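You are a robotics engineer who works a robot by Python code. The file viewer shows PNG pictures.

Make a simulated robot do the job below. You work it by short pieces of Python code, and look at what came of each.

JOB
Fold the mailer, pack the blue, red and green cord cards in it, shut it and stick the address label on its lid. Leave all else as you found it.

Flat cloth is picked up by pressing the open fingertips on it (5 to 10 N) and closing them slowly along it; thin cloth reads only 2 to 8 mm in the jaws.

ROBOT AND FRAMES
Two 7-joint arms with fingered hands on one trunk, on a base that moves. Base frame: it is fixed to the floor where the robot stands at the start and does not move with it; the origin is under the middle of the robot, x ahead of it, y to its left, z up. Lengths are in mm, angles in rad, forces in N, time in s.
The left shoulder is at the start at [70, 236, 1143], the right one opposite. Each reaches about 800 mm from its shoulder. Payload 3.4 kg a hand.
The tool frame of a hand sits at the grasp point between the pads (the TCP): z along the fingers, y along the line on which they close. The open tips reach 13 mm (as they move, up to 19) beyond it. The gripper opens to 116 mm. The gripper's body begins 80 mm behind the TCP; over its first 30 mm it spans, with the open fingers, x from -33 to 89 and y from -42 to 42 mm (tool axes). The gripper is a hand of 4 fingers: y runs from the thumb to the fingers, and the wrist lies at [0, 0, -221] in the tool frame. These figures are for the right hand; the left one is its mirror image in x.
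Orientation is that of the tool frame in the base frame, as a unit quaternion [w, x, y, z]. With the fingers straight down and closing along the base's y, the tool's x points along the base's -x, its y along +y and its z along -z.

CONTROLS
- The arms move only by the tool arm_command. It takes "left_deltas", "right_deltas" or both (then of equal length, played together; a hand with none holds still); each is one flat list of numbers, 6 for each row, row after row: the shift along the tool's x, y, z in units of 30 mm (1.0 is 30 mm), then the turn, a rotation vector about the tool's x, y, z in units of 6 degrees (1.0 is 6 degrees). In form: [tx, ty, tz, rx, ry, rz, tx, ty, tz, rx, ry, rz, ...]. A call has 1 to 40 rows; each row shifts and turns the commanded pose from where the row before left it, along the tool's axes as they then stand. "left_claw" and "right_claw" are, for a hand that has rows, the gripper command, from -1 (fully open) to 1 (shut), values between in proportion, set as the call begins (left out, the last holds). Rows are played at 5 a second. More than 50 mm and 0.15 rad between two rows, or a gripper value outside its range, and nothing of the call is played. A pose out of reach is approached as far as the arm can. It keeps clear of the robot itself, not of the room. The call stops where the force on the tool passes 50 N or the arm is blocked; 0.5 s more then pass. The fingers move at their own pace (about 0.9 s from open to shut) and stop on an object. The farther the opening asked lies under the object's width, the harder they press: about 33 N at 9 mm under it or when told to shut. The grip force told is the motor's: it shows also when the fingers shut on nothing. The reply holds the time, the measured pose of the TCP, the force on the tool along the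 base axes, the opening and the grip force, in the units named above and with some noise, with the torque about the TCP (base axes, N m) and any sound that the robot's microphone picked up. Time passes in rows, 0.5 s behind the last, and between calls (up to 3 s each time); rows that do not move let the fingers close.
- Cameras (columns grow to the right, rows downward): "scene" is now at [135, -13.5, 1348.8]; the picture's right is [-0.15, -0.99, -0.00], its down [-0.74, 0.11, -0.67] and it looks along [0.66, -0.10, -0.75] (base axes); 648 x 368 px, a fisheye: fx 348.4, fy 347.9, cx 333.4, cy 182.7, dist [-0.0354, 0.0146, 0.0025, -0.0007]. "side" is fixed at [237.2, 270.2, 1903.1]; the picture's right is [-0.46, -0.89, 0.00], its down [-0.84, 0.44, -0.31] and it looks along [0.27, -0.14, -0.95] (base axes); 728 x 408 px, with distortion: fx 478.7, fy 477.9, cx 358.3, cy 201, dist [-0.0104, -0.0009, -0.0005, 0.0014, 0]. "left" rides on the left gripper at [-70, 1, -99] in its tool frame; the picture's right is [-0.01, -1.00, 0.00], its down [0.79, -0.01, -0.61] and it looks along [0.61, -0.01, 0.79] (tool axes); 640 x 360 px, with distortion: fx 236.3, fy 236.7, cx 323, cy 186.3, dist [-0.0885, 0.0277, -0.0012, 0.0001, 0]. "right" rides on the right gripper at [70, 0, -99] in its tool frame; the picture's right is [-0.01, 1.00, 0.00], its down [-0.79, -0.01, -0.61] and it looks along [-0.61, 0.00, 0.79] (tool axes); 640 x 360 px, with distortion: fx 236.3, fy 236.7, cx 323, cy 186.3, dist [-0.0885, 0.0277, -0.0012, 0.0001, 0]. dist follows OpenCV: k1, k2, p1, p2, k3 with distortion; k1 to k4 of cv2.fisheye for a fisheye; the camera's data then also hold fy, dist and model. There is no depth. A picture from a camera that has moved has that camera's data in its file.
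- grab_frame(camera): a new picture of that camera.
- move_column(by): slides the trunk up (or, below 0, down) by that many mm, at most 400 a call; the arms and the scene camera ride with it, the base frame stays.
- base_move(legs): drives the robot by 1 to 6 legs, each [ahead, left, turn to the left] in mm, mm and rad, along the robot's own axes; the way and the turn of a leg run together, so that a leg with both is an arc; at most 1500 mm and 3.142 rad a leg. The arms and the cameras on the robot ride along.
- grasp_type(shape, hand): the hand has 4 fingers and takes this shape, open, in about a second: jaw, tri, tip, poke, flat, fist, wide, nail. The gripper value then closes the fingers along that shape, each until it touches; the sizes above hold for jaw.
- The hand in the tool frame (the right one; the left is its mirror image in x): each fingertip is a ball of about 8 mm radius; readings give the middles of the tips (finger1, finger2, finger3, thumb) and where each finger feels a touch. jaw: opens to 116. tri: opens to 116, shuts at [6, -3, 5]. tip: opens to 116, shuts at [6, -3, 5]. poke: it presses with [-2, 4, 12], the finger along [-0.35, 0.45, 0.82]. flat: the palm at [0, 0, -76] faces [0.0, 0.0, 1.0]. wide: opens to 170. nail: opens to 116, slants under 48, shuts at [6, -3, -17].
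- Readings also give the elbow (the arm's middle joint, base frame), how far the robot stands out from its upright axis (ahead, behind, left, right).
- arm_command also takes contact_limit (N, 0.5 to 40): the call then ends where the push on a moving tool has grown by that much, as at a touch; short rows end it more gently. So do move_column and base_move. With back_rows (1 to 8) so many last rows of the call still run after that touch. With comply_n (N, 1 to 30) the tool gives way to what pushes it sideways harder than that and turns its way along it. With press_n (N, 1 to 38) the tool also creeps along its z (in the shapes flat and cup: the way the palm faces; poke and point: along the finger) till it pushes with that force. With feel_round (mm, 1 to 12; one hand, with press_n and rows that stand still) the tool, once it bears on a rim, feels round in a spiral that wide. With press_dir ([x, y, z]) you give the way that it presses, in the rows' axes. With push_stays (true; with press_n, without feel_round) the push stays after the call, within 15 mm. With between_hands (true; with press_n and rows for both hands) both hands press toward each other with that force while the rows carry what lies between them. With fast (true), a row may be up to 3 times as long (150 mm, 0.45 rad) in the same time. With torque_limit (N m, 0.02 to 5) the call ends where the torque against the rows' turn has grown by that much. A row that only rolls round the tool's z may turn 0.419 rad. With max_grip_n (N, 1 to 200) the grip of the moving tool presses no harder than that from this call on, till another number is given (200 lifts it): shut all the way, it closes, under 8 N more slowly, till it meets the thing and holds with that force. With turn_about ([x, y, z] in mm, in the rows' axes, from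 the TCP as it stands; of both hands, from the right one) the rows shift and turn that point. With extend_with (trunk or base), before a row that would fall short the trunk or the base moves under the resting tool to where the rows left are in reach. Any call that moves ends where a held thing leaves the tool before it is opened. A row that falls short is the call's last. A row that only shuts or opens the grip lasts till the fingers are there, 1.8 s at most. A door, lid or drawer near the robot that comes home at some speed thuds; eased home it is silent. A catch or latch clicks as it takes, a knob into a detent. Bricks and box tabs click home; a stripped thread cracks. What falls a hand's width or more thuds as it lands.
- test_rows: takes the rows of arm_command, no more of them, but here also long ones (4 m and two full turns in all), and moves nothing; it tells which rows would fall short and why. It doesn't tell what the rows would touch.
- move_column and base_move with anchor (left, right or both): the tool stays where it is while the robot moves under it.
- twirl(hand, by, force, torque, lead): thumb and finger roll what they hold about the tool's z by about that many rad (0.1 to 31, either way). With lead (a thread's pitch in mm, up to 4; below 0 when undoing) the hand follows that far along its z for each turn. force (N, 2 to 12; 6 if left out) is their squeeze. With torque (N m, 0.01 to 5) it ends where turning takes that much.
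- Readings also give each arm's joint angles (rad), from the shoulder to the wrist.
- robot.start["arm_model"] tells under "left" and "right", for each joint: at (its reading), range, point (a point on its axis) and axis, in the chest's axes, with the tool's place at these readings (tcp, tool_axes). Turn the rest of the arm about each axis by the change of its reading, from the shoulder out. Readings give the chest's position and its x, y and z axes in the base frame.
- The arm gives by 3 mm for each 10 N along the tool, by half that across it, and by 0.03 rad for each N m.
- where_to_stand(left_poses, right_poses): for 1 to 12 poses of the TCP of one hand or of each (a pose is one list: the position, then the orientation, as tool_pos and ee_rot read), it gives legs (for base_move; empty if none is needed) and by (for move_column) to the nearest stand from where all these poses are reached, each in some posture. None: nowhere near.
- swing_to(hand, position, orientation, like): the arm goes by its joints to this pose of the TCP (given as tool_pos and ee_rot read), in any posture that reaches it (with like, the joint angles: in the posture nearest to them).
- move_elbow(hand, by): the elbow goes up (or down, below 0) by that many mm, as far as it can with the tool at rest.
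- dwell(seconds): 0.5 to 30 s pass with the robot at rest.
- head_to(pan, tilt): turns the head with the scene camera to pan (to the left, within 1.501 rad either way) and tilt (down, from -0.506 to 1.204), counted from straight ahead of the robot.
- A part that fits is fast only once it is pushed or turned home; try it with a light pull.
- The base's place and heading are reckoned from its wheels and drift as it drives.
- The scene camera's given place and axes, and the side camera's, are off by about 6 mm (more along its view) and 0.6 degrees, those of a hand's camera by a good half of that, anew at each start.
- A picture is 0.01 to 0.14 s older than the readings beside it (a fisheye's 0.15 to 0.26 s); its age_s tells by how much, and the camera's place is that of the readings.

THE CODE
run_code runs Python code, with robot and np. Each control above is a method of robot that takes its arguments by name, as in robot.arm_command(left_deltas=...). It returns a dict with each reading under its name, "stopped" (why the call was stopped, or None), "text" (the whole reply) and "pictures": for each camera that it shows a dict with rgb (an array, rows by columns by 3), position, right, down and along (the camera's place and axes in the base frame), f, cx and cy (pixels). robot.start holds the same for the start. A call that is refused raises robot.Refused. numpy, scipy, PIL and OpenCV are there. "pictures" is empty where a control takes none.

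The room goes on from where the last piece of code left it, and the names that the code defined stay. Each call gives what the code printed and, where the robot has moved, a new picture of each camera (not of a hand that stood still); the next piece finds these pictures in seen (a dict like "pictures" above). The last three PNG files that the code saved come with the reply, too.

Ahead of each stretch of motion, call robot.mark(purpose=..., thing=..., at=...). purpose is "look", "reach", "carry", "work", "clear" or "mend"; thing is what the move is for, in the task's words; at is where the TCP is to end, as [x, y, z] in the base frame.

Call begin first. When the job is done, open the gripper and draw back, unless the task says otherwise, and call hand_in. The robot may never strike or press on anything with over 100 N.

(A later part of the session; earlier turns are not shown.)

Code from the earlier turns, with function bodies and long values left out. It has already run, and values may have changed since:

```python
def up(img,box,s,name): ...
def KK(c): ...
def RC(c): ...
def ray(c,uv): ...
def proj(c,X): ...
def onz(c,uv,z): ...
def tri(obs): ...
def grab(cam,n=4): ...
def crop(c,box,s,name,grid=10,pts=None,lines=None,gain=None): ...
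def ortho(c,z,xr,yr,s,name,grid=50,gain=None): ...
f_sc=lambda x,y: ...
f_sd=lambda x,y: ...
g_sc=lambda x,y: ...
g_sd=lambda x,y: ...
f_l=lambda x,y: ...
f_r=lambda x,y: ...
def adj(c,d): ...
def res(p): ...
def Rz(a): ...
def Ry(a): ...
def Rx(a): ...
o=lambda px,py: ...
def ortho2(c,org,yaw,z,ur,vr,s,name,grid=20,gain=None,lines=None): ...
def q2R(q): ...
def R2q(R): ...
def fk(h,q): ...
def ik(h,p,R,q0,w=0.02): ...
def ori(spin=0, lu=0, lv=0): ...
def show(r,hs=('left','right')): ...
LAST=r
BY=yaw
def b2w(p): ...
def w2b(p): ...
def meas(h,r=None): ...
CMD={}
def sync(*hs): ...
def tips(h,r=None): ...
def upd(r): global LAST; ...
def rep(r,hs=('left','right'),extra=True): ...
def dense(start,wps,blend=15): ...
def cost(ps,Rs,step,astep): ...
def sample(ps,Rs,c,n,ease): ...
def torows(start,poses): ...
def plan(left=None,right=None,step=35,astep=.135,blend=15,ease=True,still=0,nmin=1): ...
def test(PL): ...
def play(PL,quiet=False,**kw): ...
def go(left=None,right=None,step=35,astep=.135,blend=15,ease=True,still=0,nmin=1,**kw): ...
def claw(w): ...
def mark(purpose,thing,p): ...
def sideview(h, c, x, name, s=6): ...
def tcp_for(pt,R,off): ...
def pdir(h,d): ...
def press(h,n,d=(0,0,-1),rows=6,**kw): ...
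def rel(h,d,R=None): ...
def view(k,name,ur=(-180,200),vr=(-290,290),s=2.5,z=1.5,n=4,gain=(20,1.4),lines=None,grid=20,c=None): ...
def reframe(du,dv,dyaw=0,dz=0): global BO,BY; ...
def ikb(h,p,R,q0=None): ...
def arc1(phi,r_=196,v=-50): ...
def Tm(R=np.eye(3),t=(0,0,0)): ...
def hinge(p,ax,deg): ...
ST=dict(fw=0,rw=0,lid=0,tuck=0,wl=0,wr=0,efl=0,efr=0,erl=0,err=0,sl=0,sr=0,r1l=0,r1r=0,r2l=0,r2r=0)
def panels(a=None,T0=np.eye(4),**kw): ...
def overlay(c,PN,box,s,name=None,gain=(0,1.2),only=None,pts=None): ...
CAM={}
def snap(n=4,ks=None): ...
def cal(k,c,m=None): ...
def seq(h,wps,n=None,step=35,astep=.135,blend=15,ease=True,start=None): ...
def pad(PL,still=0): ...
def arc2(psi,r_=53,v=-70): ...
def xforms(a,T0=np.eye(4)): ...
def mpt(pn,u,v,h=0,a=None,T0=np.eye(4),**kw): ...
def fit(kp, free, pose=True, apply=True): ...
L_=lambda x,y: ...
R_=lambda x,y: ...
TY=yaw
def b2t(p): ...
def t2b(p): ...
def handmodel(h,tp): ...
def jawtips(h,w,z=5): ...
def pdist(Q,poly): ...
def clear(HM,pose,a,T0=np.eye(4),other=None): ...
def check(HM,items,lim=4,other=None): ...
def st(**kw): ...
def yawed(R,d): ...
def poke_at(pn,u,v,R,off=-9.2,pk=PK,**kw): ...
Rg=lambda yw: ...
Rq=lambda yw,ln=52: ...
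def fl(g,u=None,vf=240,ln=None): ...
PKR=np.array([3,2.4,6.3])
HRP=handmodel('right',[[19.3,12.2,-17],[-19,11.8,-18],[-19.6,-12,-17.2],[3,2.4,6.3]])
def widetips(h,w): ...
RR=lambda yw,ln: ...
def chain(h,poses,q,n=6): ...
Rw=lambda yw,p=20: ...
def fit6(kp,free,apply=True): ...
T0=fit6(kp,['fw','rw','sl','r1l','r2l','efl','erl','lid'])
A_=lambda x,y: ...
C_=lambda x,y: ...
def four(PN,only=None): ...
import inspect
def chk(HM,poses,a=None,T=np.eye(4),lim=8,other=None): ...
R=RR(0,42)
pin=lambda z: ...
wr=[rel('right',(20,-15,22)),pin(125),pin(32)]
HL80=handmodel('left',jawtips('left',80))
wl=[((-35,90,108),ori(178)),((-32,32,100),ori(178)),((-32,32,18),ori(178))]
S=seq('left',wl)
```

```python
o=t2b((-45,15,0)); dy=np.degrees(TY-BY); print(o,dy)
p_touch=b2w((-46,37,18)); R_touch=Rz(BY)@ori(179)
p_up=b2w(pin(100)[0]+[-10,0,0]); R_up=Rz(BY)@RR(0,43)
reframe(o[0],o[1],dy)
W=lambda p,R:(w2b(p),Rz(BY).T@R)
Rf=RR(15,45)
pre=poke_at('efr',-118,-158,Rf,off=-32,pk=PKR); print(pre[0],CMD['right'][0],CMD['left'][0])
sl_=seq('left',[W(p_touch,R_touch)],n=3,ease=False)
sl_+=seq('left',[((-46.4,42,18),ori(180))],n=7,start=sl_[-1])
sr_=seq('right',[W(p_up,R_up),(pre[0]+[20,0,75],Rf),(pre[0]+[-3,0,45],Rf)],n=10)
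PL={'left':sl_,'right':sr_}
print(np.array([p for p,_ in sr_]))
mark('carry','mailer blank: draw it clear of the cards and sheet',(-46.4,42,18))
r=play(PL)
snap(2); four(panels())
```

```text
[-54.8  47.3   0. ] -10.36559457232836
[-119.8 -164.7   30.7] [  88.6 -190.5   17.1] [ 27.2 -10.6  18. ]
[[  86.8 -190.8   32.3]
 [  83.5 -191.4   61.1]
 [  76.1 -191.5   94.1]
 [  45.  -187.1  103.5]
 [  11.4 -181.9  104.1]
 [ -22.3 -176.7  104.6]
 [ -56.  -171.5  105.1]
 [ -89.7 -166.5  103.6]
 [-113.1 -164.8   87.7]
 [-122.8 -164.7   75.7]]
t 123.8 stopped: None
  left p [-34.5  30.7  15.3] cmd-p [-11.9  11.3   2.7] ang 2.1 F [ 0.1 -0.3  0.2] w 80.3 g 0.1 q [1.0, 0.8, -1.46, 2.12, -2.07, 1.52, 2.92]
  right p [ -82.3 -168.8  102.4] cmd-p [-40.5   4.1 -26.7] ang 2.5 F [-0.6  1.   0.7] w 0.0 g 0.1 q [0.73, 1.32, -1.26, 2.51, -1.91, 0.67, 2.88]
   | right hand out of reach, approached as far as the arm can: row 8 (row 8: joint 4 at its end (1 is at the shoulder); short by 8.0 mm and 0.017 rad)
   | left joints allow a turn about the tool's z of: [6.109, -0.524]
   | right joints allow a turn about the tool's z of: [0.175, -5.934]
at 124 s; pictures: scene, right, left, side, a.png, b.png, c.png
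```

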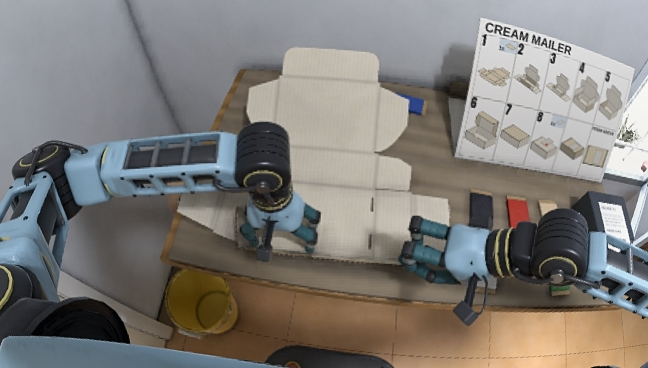

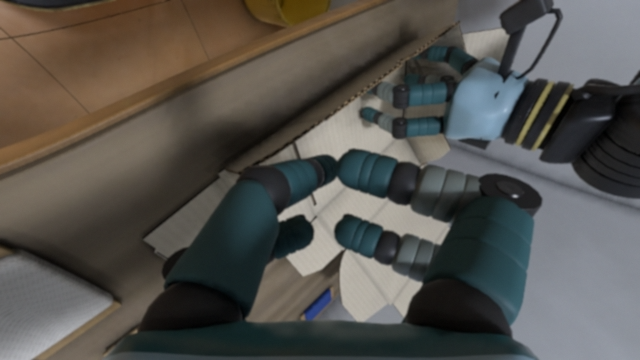

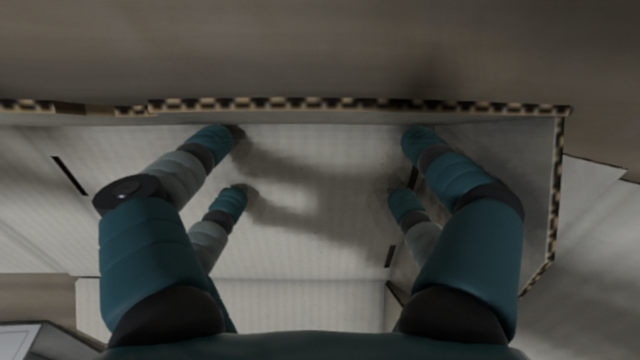

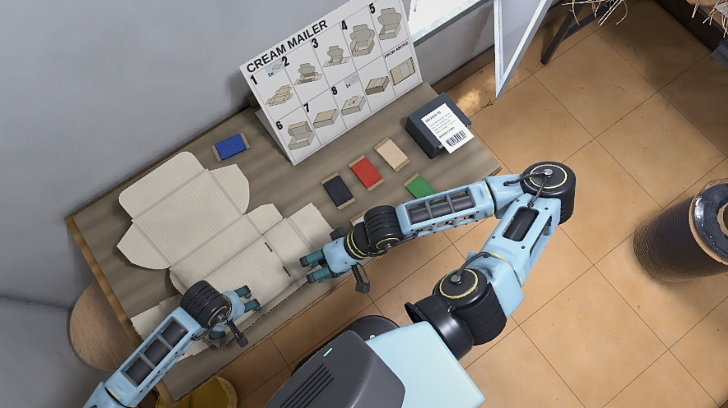

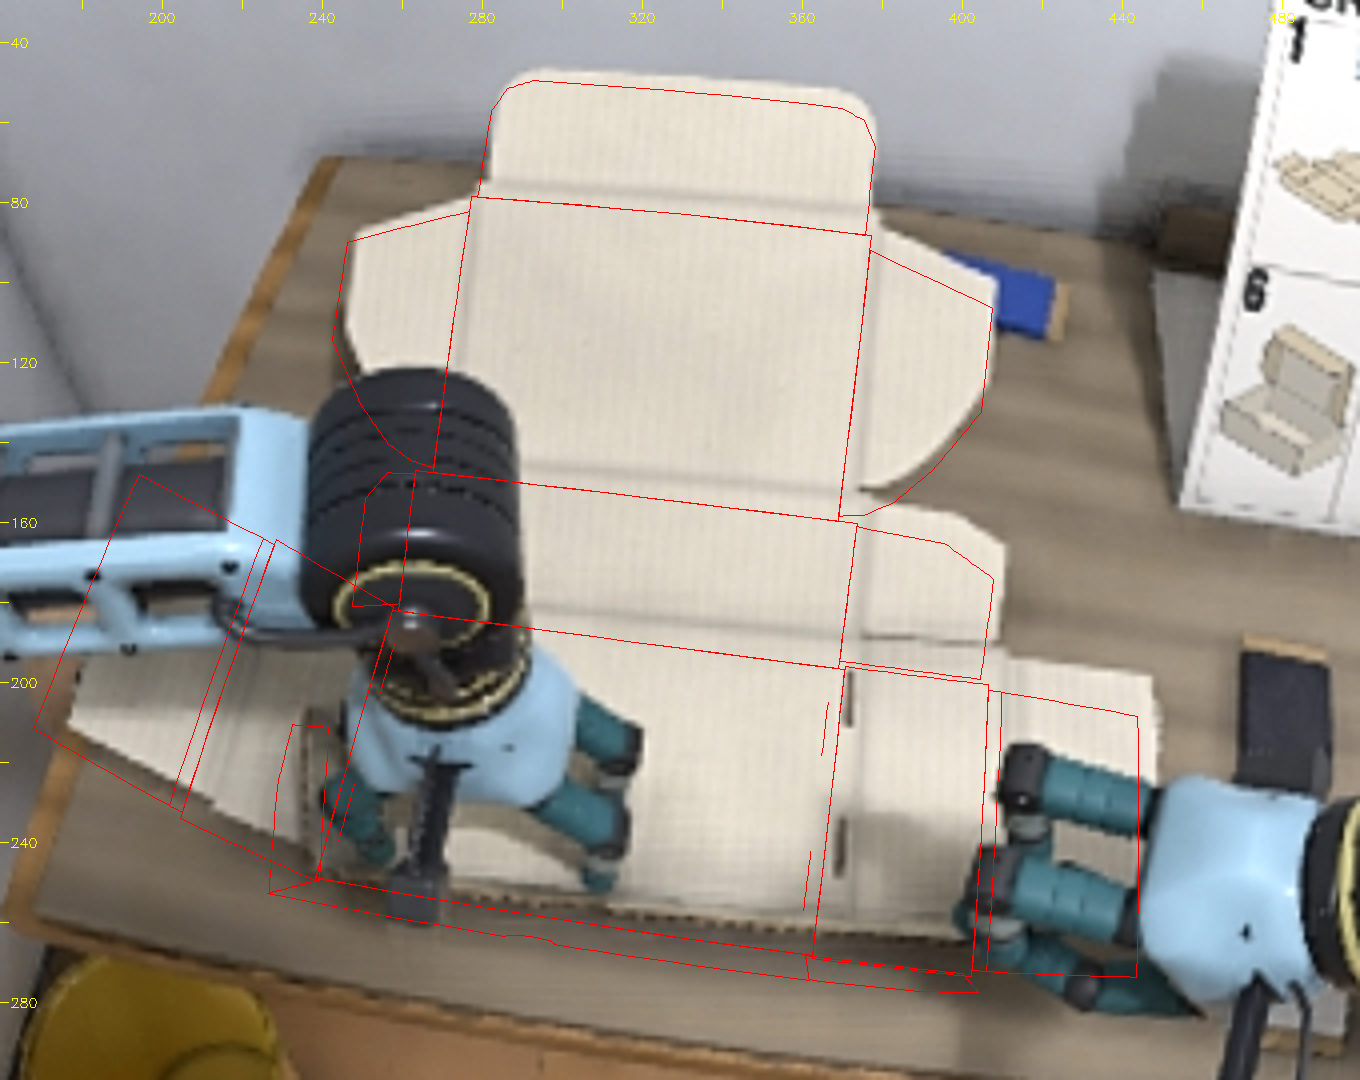

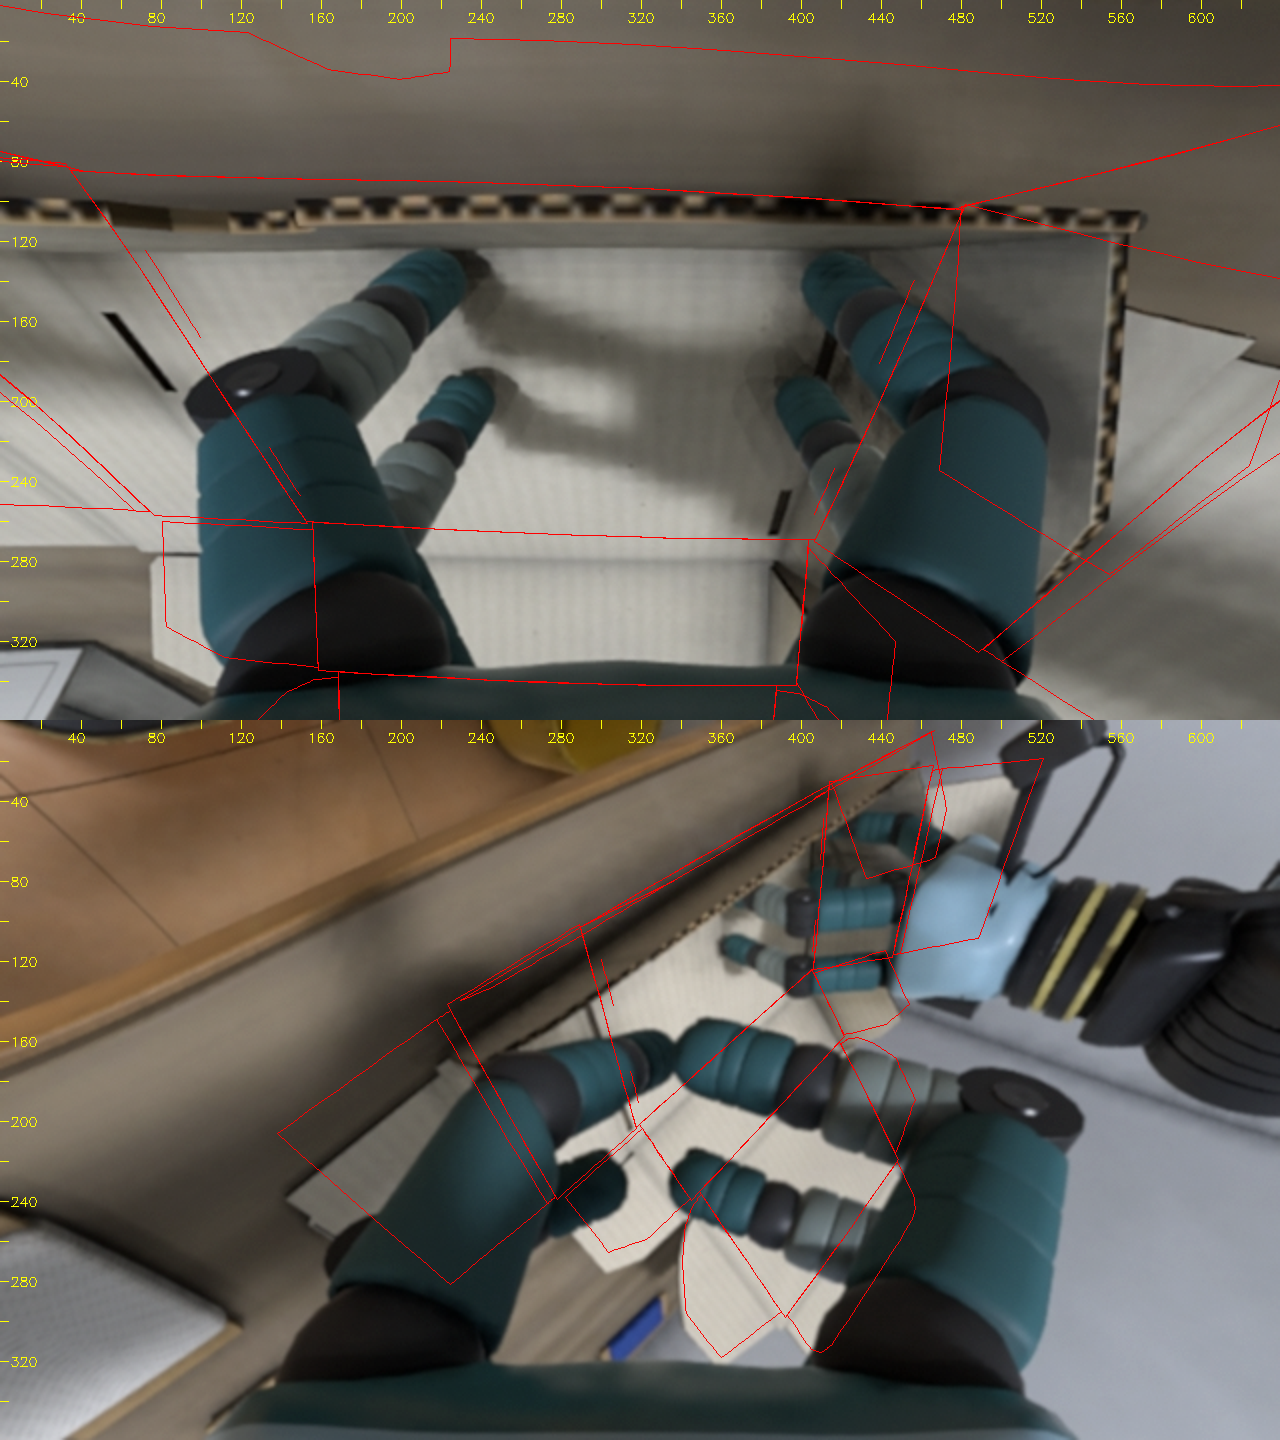

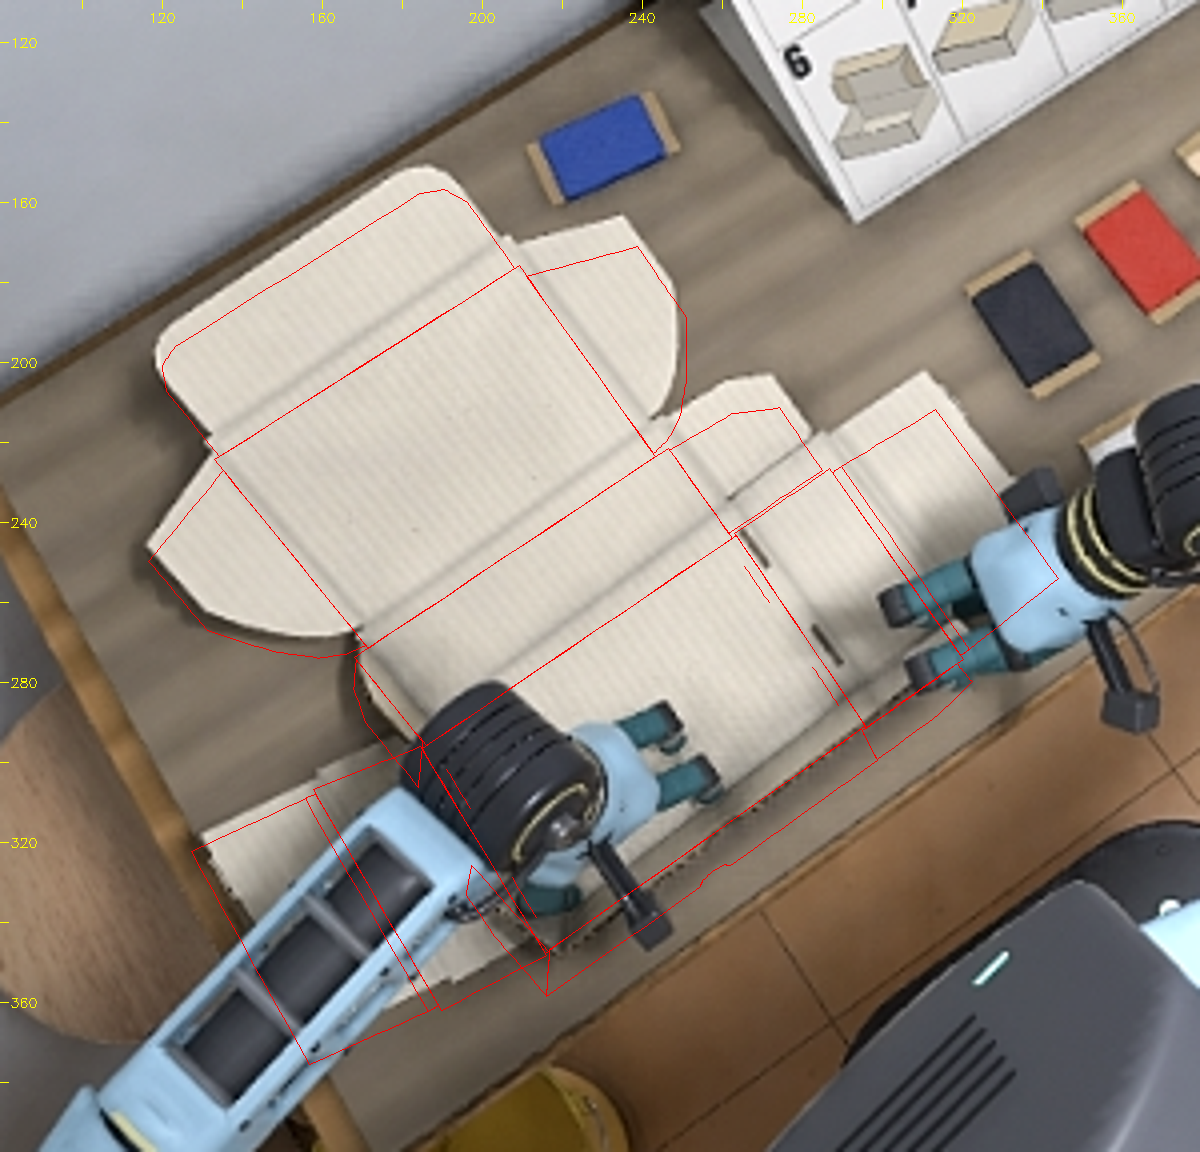

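```python
sync('left','right')
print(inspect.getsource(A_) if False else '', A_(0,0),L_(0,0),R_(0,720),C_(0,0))
reframe(13,-11,2.3)
four(panels(fw=67))
print(tips('left'),b2t((0,0,0)),np.degrees(BY-TY))
```

```text
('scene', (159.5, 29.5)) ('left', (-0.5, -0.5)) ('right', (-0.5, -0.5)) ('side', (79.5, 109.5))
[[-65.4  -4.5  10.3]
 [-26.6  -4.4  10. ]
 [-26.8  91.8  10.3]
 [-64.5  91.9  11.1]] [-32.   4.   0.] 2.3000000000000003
at 124 s; pictures: a.png, b.png, c.png
```

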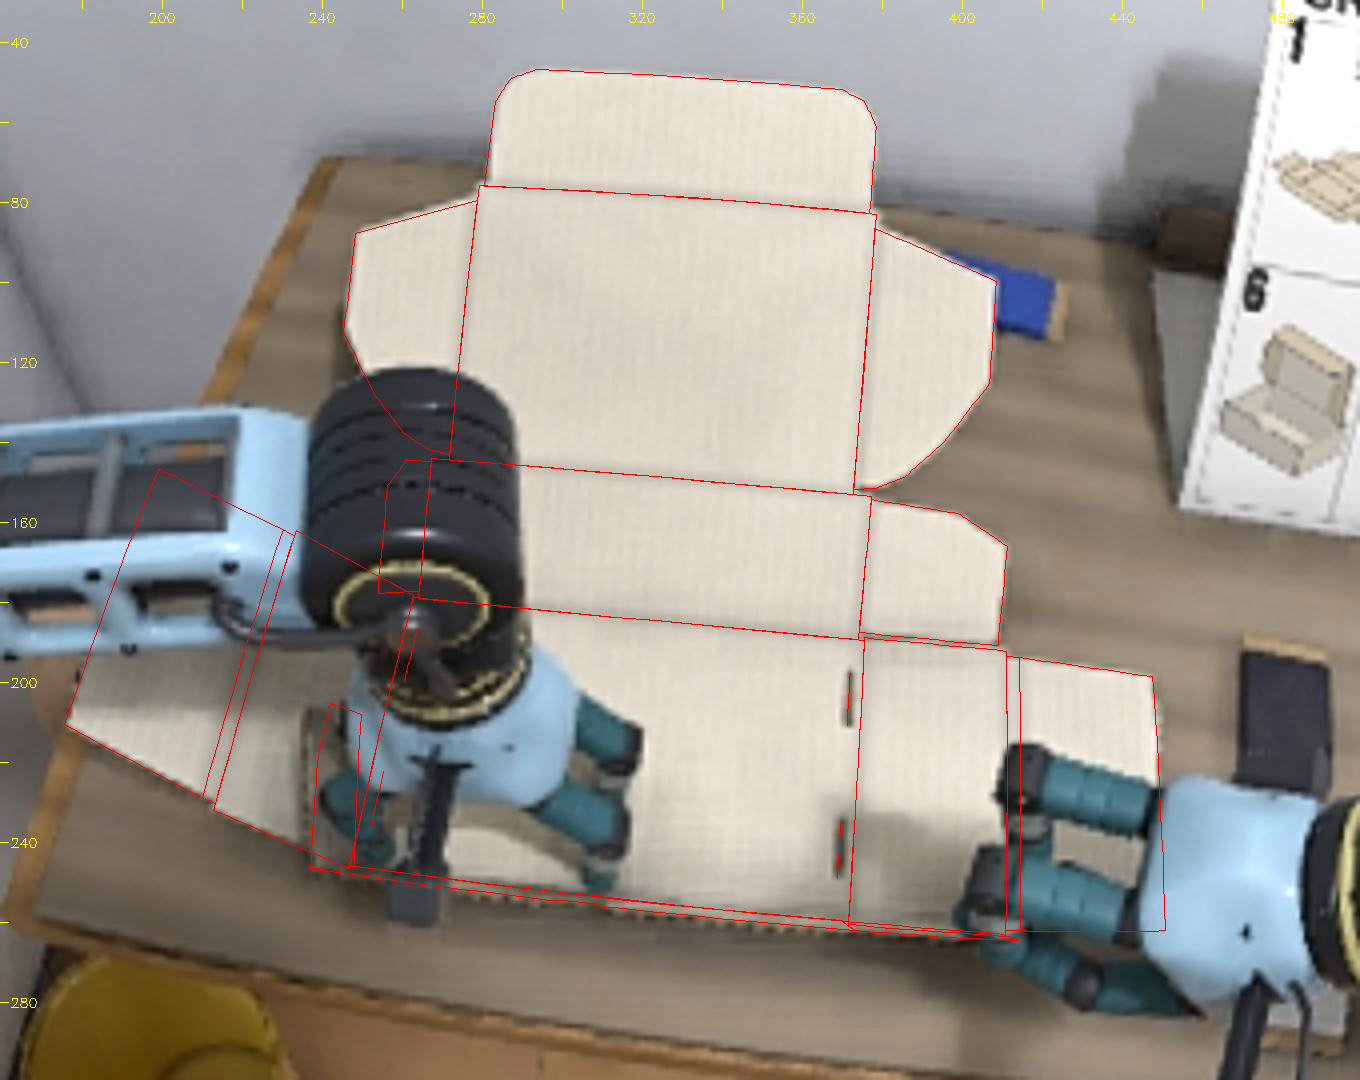

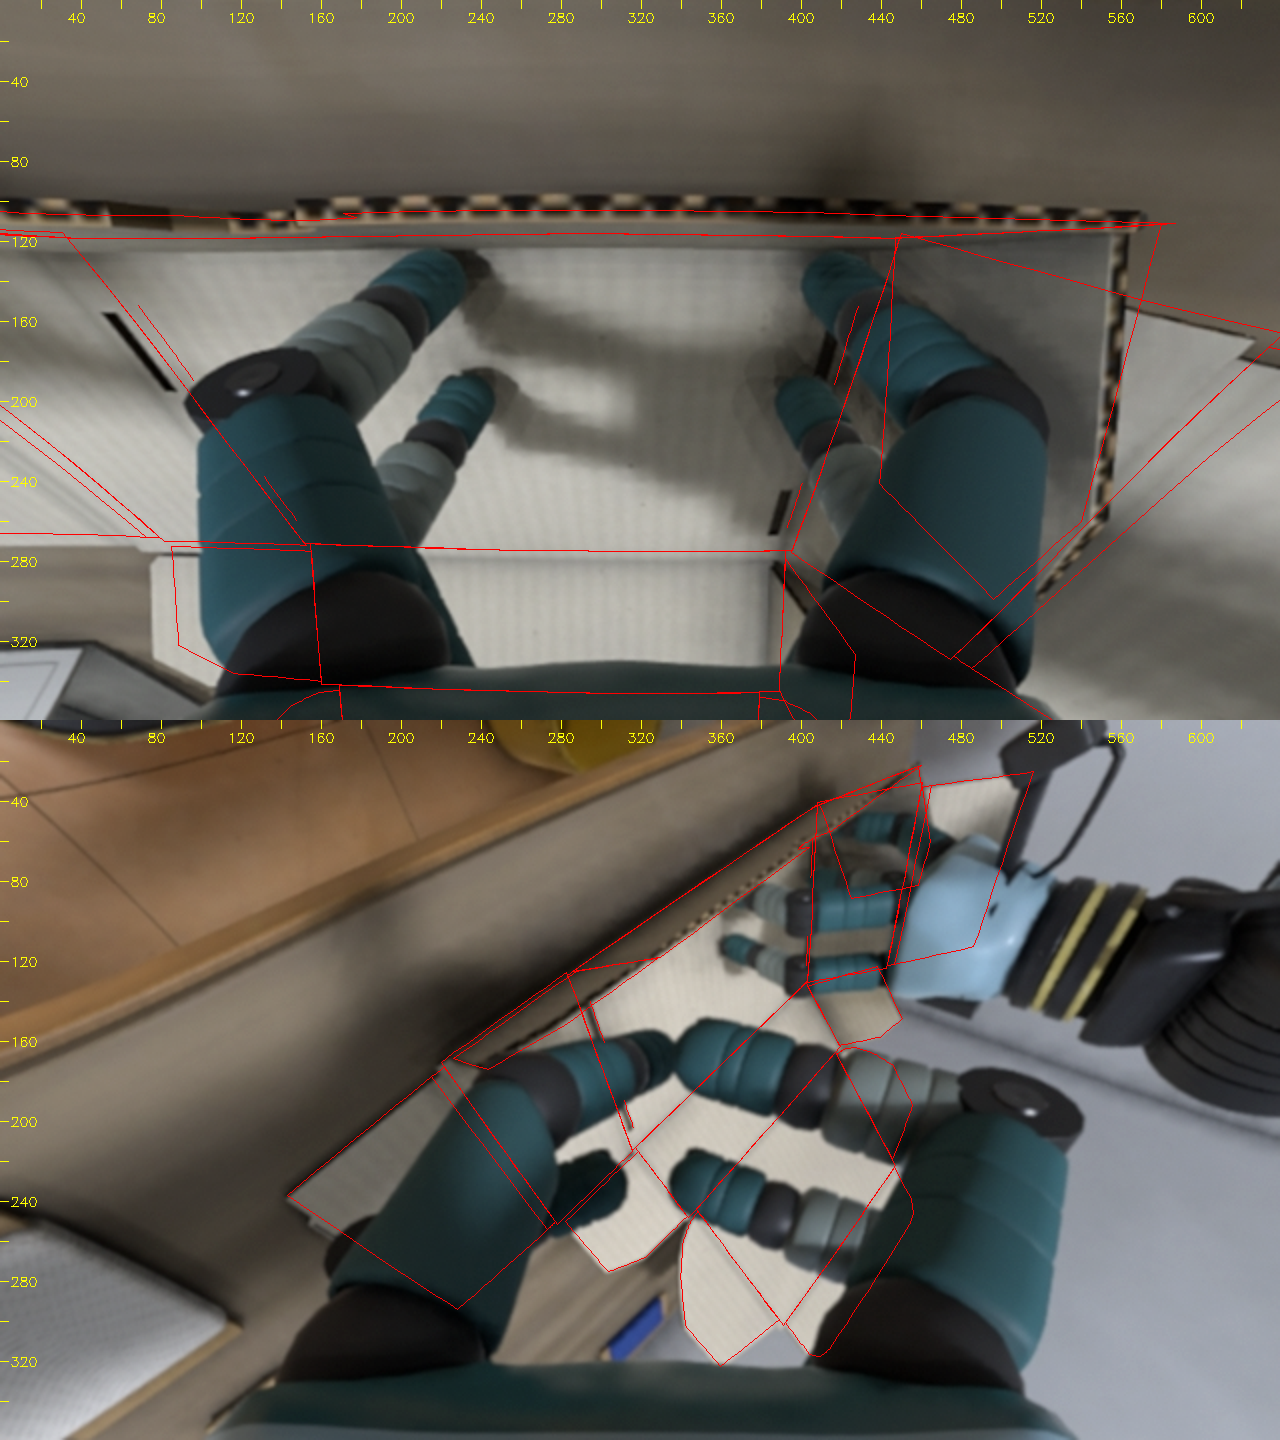

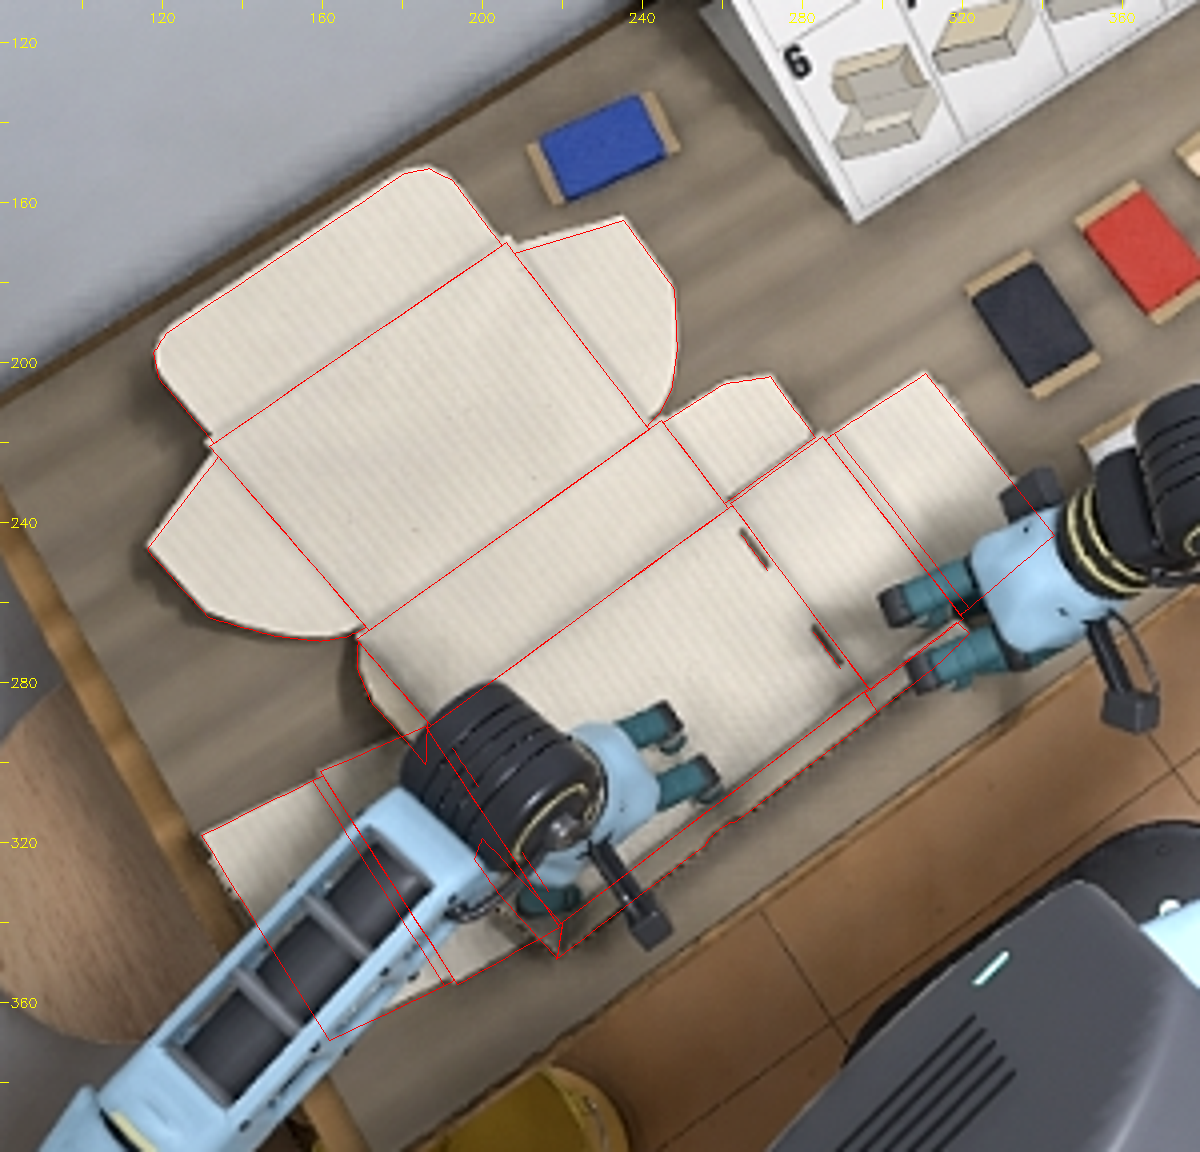

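```python
ST.update(fw=66,efl=82)
def fe(e,fw=None,off=-9.2,cu=-116,cv=-158):
    yw=np.interp(e,[0,60,165],[12,6,-8]); fw=np.interp(e,[0,30,90,130,165],[66,74,70,66,66]) if fw is None else fw
    return poke_at('efr',cu,cv,RR(yw,45),off=off,pk=PKR,efr=e,fw=fw),st(efr=e,fw=fw)
w0=[((-122,-178,78),RR(3,45)),fe(0,off=-22)[0]]
print(CMD['right'][0],w0[1][0])
chk(HRP,seq('right',w0,n=12),lim=12)
E=[0,15,30,45,60,75,90,105,120,135,150,165]
HLn=handmodel('left',jawtips('left',80))
check(HRP,[(e,)+fe(e) for e in E],lim=12,other=(HLn,CMD['left']))
print(np.array([fe(e)[0][0] for e in E]))
PL={'right':seq('right',w0+[fe(e)[0] for e in E[1:]],step=24,blend=6)}
test(PL)
```

```text
[-101.5 -153.8  102.4] [-108.  -164.6   35.5]
  f1t-efr -2@11; f2t-efr 5@11; f1m-efr 10@11; f3t-efr 12@8
  f3t-efr -0@45; f0t-efr 1@165; f3m-efr 2@0; f1t-efr 5@30; f2t-efr 7@0; f0t-fw 9@165
[[ -96.3 -164.6   40.7]
 [ -81.  -165.3   47. ]
 [ -65.2 -162.4   51.3]
 [ -54.4 -156.2   54.9]
 [ -45.7 -147.1   58.2]
 [ -39.6 -135.8   60.9]
 [ -36.5 -123.    62.8]
 [ -37.2 -109.5   63.9]
 [ -41.2  -96.3   63.6]
 [ -47.6  -84.2   61.6]
 [ -55.6  -74.2   57.9]
 [ -65.7  -66.8   53.3]]
12 rows; every row is in reach
right fingertips at the last pose, as now bent (base frame): [[444.0, 360.0, 842.0], [480.0, 373.0, 842.0], [486.0, 355.0, 824.0], [457.0, 375.0, 814.0]]
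at 124 s; pictures: scene, side
```

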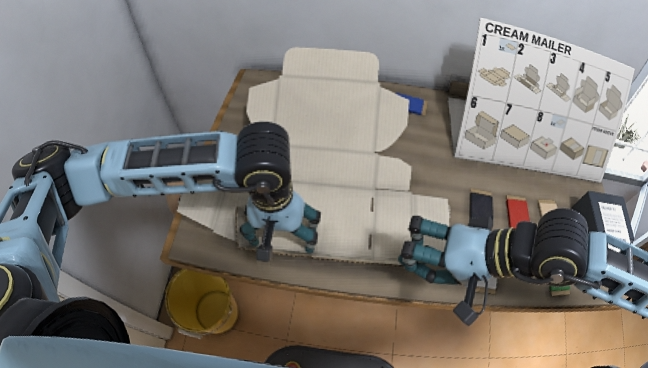

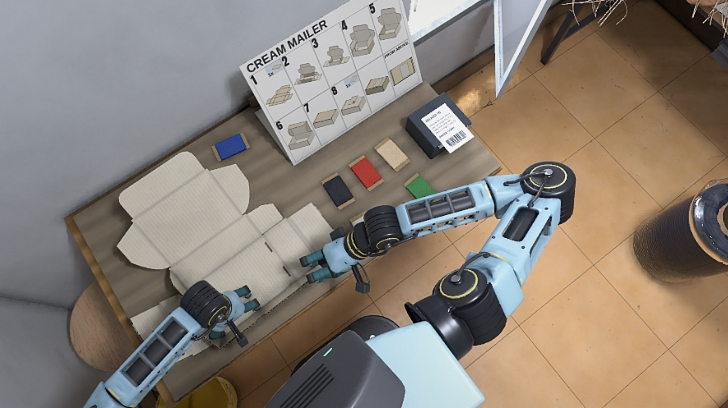

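```python
def tri2(obs):
    A=np.zeros((3,3));b=np.zeros(3)
    for k,uv in obs:
        c=CAM[k]; d=np.array(ray(c,uv)).ravel(); d=d/np.linalg.norm(d); M=np.eye(3)-np.outer(d,d); A+=M; b+=M@c['position']
    P=np.linalg.solve(A,b); return P,[np.linalg.norm(proj(CAM[k],P)[0]-uv).round(1) for k,uv in obs]
for o in ([('scene',(481.5,18)),('side',(240,66))],[('scene',(454,156)),('side',(294,165))],[('scene',(635,67)),('side',(391,-3))]):
    P,e=tri2(o); print(b2t(w2b(P)),e)
```

```text
[ 308.1 -273.3  255.9] [np.float64(0.1), np.float64(0.1)]
[ 158.4 -270.2   -6.5] [np.float64(0.4), np.float64(0.4)]
[ 236.4 -622.1  294.2] [np.float64(0.6), np.float64(0.6)]
at 124 s; pictures: none, as the robot has not moved
```

```python
SH0=np.array([160,-270,0.]); SHa=np.array([308,-273,256.])-SH0; SHb=np.array([-72,-350,0.]); SHb=SHb-SHa*(SHa@SHb)/(SHa@SHa)*0
_g=np.array([SH0+a*SHa+b*SHb for a in np.linspace(0,1.1,34) for b in np.linspace(0,1,36)])
from scipy.spatial import cKDTree
SHT=cKDTree(_g)
_clear=clear
def clear(HM,pose,a,T0=np.eye(4),other=None):
    out=_clear(HM,pose,a,T0,other); C,r_,nm=HM; d=SHT.query(b2t(C@pose[1].T+pose[0]))[0]-r_
    for n_,x in zip(nm,d): out[(n_,'sheet')]=min(out.get((n_,'sheet'),1e9),x)
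    return out
def re(e,off=-9.2,cu=None,cv=-163,rw=None):
    yw=np.interp(e,[0,60,165],[0,5,10]); ln=np.interp(e,[0,60,165],[52,46,38]); cu=np.interp(e,[0,60,165],[119,108,98]) if cu is None else cu
    rw=np.interp(e,[0,30,90,130,165],[36,46,42,34,30]) if rw is None else rw
    return poke_at('err',cu,cv,RR(yw,ln),off=off,pk=PKR,err=e,rw=rw),st(err=e,rw=rw,efr=85)
check(HRP,[(e,)+re(e) for e in E],lim=20,other=(HLn,CMD['left']))
print(np.array([re(e)[0][0] for e in E]))
hook=re(0,off=-14,rw=34)[0]; out=(hook[0]+[0,-28,2],hook[1])
chk(HRP,[hook,out,(out[0]+[0,0,20],out[1]),(out[0]+[-20,0,40],out[1])],a=st(efr=85),lim=20); print(hook[0])
```

```text
f2p-table -4@0; f3t-err -4@0; f3m-err -4@0; f2m-table -2@0; f0t-err 5@30; f2t-err 7@165; f2m-err 10@165; f2m-rw 11@165; f2t-table 11@0; f2t-rw 12@165; f3t-table 13@0; f1t-err 14@60; f3t-rw 14@165; f3m-table 15@0; f0m-err 15@45; f1m-err 18@60; f3p-table 18@0
[[ 118.3 -169.4   23.5]
 [ 104.5 -169.9   36.6]
 [  89.2 -166.6   47.3]
 [  78.7 -159.7   54.4]
 [  70.  -149.7   60.3]
 [  64.6 -137.2   65.2]
 [  61.7 -123.1   67.7]
 [  63.5 -108.4   67.8]
 [  67.6  -94.    64.8]
 [  72.9  -81.    58.6]
 [  78.5  -70.3   49.4]
 [  84.8  -62.5   37.9]]
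  f2p-table -10@0; f2m-table -7@0; f3m-err 1@0; f3t-err 1@0; f0t-err 4@0; f2t-table 6@0; f3t-table 8@0; f3m-table 9@0; f3p-table 13@0; f1t-err 16@0; f0m-err 17@0
[ 121.7 -169.4   17.9]
at 124 s; pictures: none, as the robot has not moved
```

```python
res=[]
for yw in (-20,-10,0,10,20):
  for ln in (35,42,49,56):
    for sp in (-60,-40,-20,0,20,40,60):
        R=yawed(ori(sp,0,-ln),-yw)
        pose=poke_at('err',121,-165,R,off=-11,pk=PKR,rw=34)
        c=clear(HRP,pose,st(efr=85))
        tb=min(d for (a,b),d in c.items() if b in('table','sr','r1r','r2r') and a!='f3t')
        er=min(d for (a,b),d in c.items() if b in('err',) and a!='f3t')
        ot=min(d for (a,b),d in c.items() if b in('wr','lid','rw','sheet'))
        res.append((min(tb-3,er+3,ot-3),yw,ln,sp,tb,er,ot))
for x in sorted(res,reverse=True)[:15]: print(np.round(x,1))
```

```text
[  8.9 -20.   49.   60.   15.3   5.9  17.6]
[  8.  -20.   49.   40.   14.1   5.   16.5]
[  7.9 -20.   42.   60.   17.2   4.9  17.1]
[  7.5 -10.   56.   40.   11.6   4.5  22. ]
[  7.2 -10.   49.   60.   15.3   4.2  24.5]
[  6.9 -20.   42.   40.   16.1   3.9  23.2]
[  6.8 -20.   35.   60.   19.    3.8  12.7]
[  6.6 -10.   56.   60.    9.6   5.3  23. ]
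[ 6.5  0.  56.  60.   9.6  3.5 31.6]
[  6.3 -10.   42.   60.   17.2   3.3  21.8]
[  6.2 -10.   49.   40.   14.1   3.2  26.6]
[ 5.9  0.  56.  40.  11.6  2.9 31.7]
[  5.9 -20.   35.   40.   18.1   2.9  21.6]
[  5.4 -10.   35.   60.   19.    2.4  18.9]
[ 5.4  0.  49.  60.  15.3  2.4 28.6]
at 124 s; pictures: none, as the robot has not moved
```

```python
def re(e,off=-9.2,cv=-164,rw=None):
    yw=np.interp(e,[0,60,165],[0,3,10]); ln=np.interp(e,[0,60,165],[46,44,38]); sp=np.interp(e,[0,30,120],[32,28,0]); cu=np.interp(e,[0,60,165],[120,108,99])
    rw=np.interp(e,[0,30,90,130,165],[36,46,42,35,32]) if rw is None else rw
    return poke_at('err',cu,np.interp(e,[0,60],[cv,-160]),yawed(ori(sp,0,-ln),-yw),off=off,pk=PKR,err=e,rw=rw),st(err=e,rw=rw,efr=85)
check(HRP,[(e,)+re(e) for e in E],lim=12,other=(HLn,CMD['left']))
hook=re(0,off=-12.5,rw=34)[0]; out=(hook[0]+[0,-27,2],hook[1]); print(hook[0])
w0=[((-128,-178,70),RR(3,45)),fe(0,off=-25)[0]]
Ef=[15,30,45,60,75,90,105,120,135,148,160]
wA=w0+[fe(e,fw=(67.5 if e>140 else None))[0] for e in Ef]
wB=[((-38,-92,72),RR(-5,45)),((-15,-160,85),RR(0,45)),(out[0]+[-25,-6,42],out[1])]
SA=seq('right',wA,step=22,blend=6); SB_=seq('right',wB,step=34,start=SA[-1])
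chk(HRP,seq('right',w0,n=12),lim=12)
chk(HRP,seq('right',[out,hook],n=12,start=SB_[-1],blend=4),a=st(efr=85),lim=12)
chk(HRP,SB_[2:],a=st(efr=85),lim=12)
SC=seq('right',[out,hook]+[re(e)[0] for e in E[1:]],step=22,blend=5,start=SB_[-1])
test({'right':SA+SB_+SC}); print(len(SA),len(SB_),len(SC))
```

```text
f3t-err -3@0; f3m-err -2@0; f0t-err 5@30; f2t-err 6@165; f1t-err 8@60; f2m-err 9@165; f2m-rw 10@165; f2t-rw 11@165
[ 122.5 -168.8   21.8]
  f1t-efr -4@11; f2t-efr 6@11; f1m-efr 9@11
  f3t-err 1@11; f3m-err 1@11; f0t-err 3@11; f3t-table 10@11; f1t-err 11@11
  f3t-efr -1@0
35 rows; every row is in reach
right fingertips at the last pose, as now bent (base frame): [[588.0, 398.0, 828.0], [626.0, 399.0, 828.0], [627.0, 379.0, 812.0], [606.0, 405.0, 798.0]]
13 9 13
at 124 s; pictures: scene, side
```

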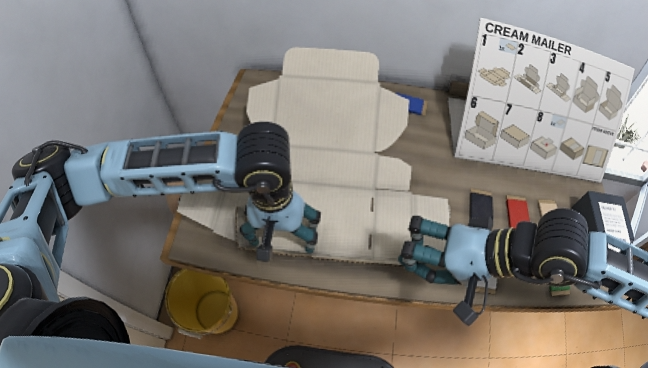

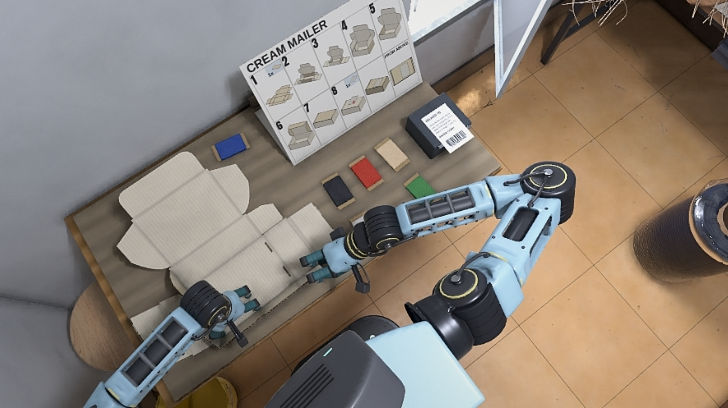

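```python
p0=fe(0)[0]
w0=[((-124,-174,72),RR(3,45)),(p0[0]+[-20,0,3],p0[1]),p0]
chk(HRP,seq('right',w0,n=16,blend=6),lim=12)
wA=w0+[fe(e,fw=(67.5 if e>140 else None))[0] for e in Ef]
SA=seq('right',wA,step=22,blend=6); SB_=seq('right',wB,step=34,start=SA[-1])
mark('work','mailer: hold its base',CMD['left'][0])
r=press('left',17,rows=3,push_stays=True)
mark('work','mailer: fold the front right ear in',SA[-1][0])
r=play({'right':SA})
snap(1,['side','right']); c1=dict(CAM)
mark('reach','mailer: rear right ear',SB_[-1][0])
r=play({'right':SB_})
snap(2); four(panels(efr=80))
```

```text
f3t-efr 0@15; f3m-efr 2@15; f2t-efr 4@13; f1t-efr 5@13; f0t-efr 12@15
t 125.0 stopped: None
  left p [-45.9  42.7  12.7] cmd-p [0.1 0.9 2.6] ang 0.3 F [-1.7  0.8 20. ] w 78.7 g 0.0 q [0.99, 0.8, -1.46, 2.1, -2.08, 1.51, 2.91]
   | left_mean force: [0.21, 0.35, 13.18]
   | left_still pressing with: 17
   | left_touch: [[-19.6, 53.1, 12.4], [18.9, 51.3, 11.9], [18.2, -53.6, 12.3], [-19.1, -52.9, 11.6]]
   | right_mean force: [-0.11, 0.2, 0.18]
   | left joints allow a turn about the tool's z of: [6.109, -0.524]
t 128.5 stopped: None
  right p [-60.5 -69.7  54.6] cmd-p [-0.3  0.8  0.2] ang 0.2 F [ 0.2 -0.4  0.2] w 0.0 g 0.0 q [0.87, 0.79, -1.35, 2.02, -1.62, 0.88, 2.38]
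   | left_still pressing with: 17
   | left_touch: [[-18.0, 52.5, 11.9], [19.4, 52.7, 11.9], [18.5, -53.0, 13.0], [-18.6, -52.4, 13.5]]
   | right_touch: [-, -, -, [7.1, 1.9, 10.0]]
   | right joints allow a turn about the tool's z of: [0.524, -5.236]
t 130.8 stopped: None
  right p [  98.7 -201.    67.8] cmd-p [-1.2 -0.8 -2. ] ang 0.4 F [ 0.1 -0.5 -0.4] w 0.0 g 0.1 q [0.93, 0.78, -1.12, 1.43, -1.25, 1.14, 1.32]
   | left_still pressing with: 17
   | left_touch: [[-18.4, 52.8, 11.4], [16.8, 52.9, 13.0], [17.9, -52.8, 12.3], [-20.3, -53.0, 12.1]]
   | right joints allow a turn about the tool's z of: [1.745, -4.363]
at 131 s; pictures: scene, right, side, a.png, b.png, c.png
```

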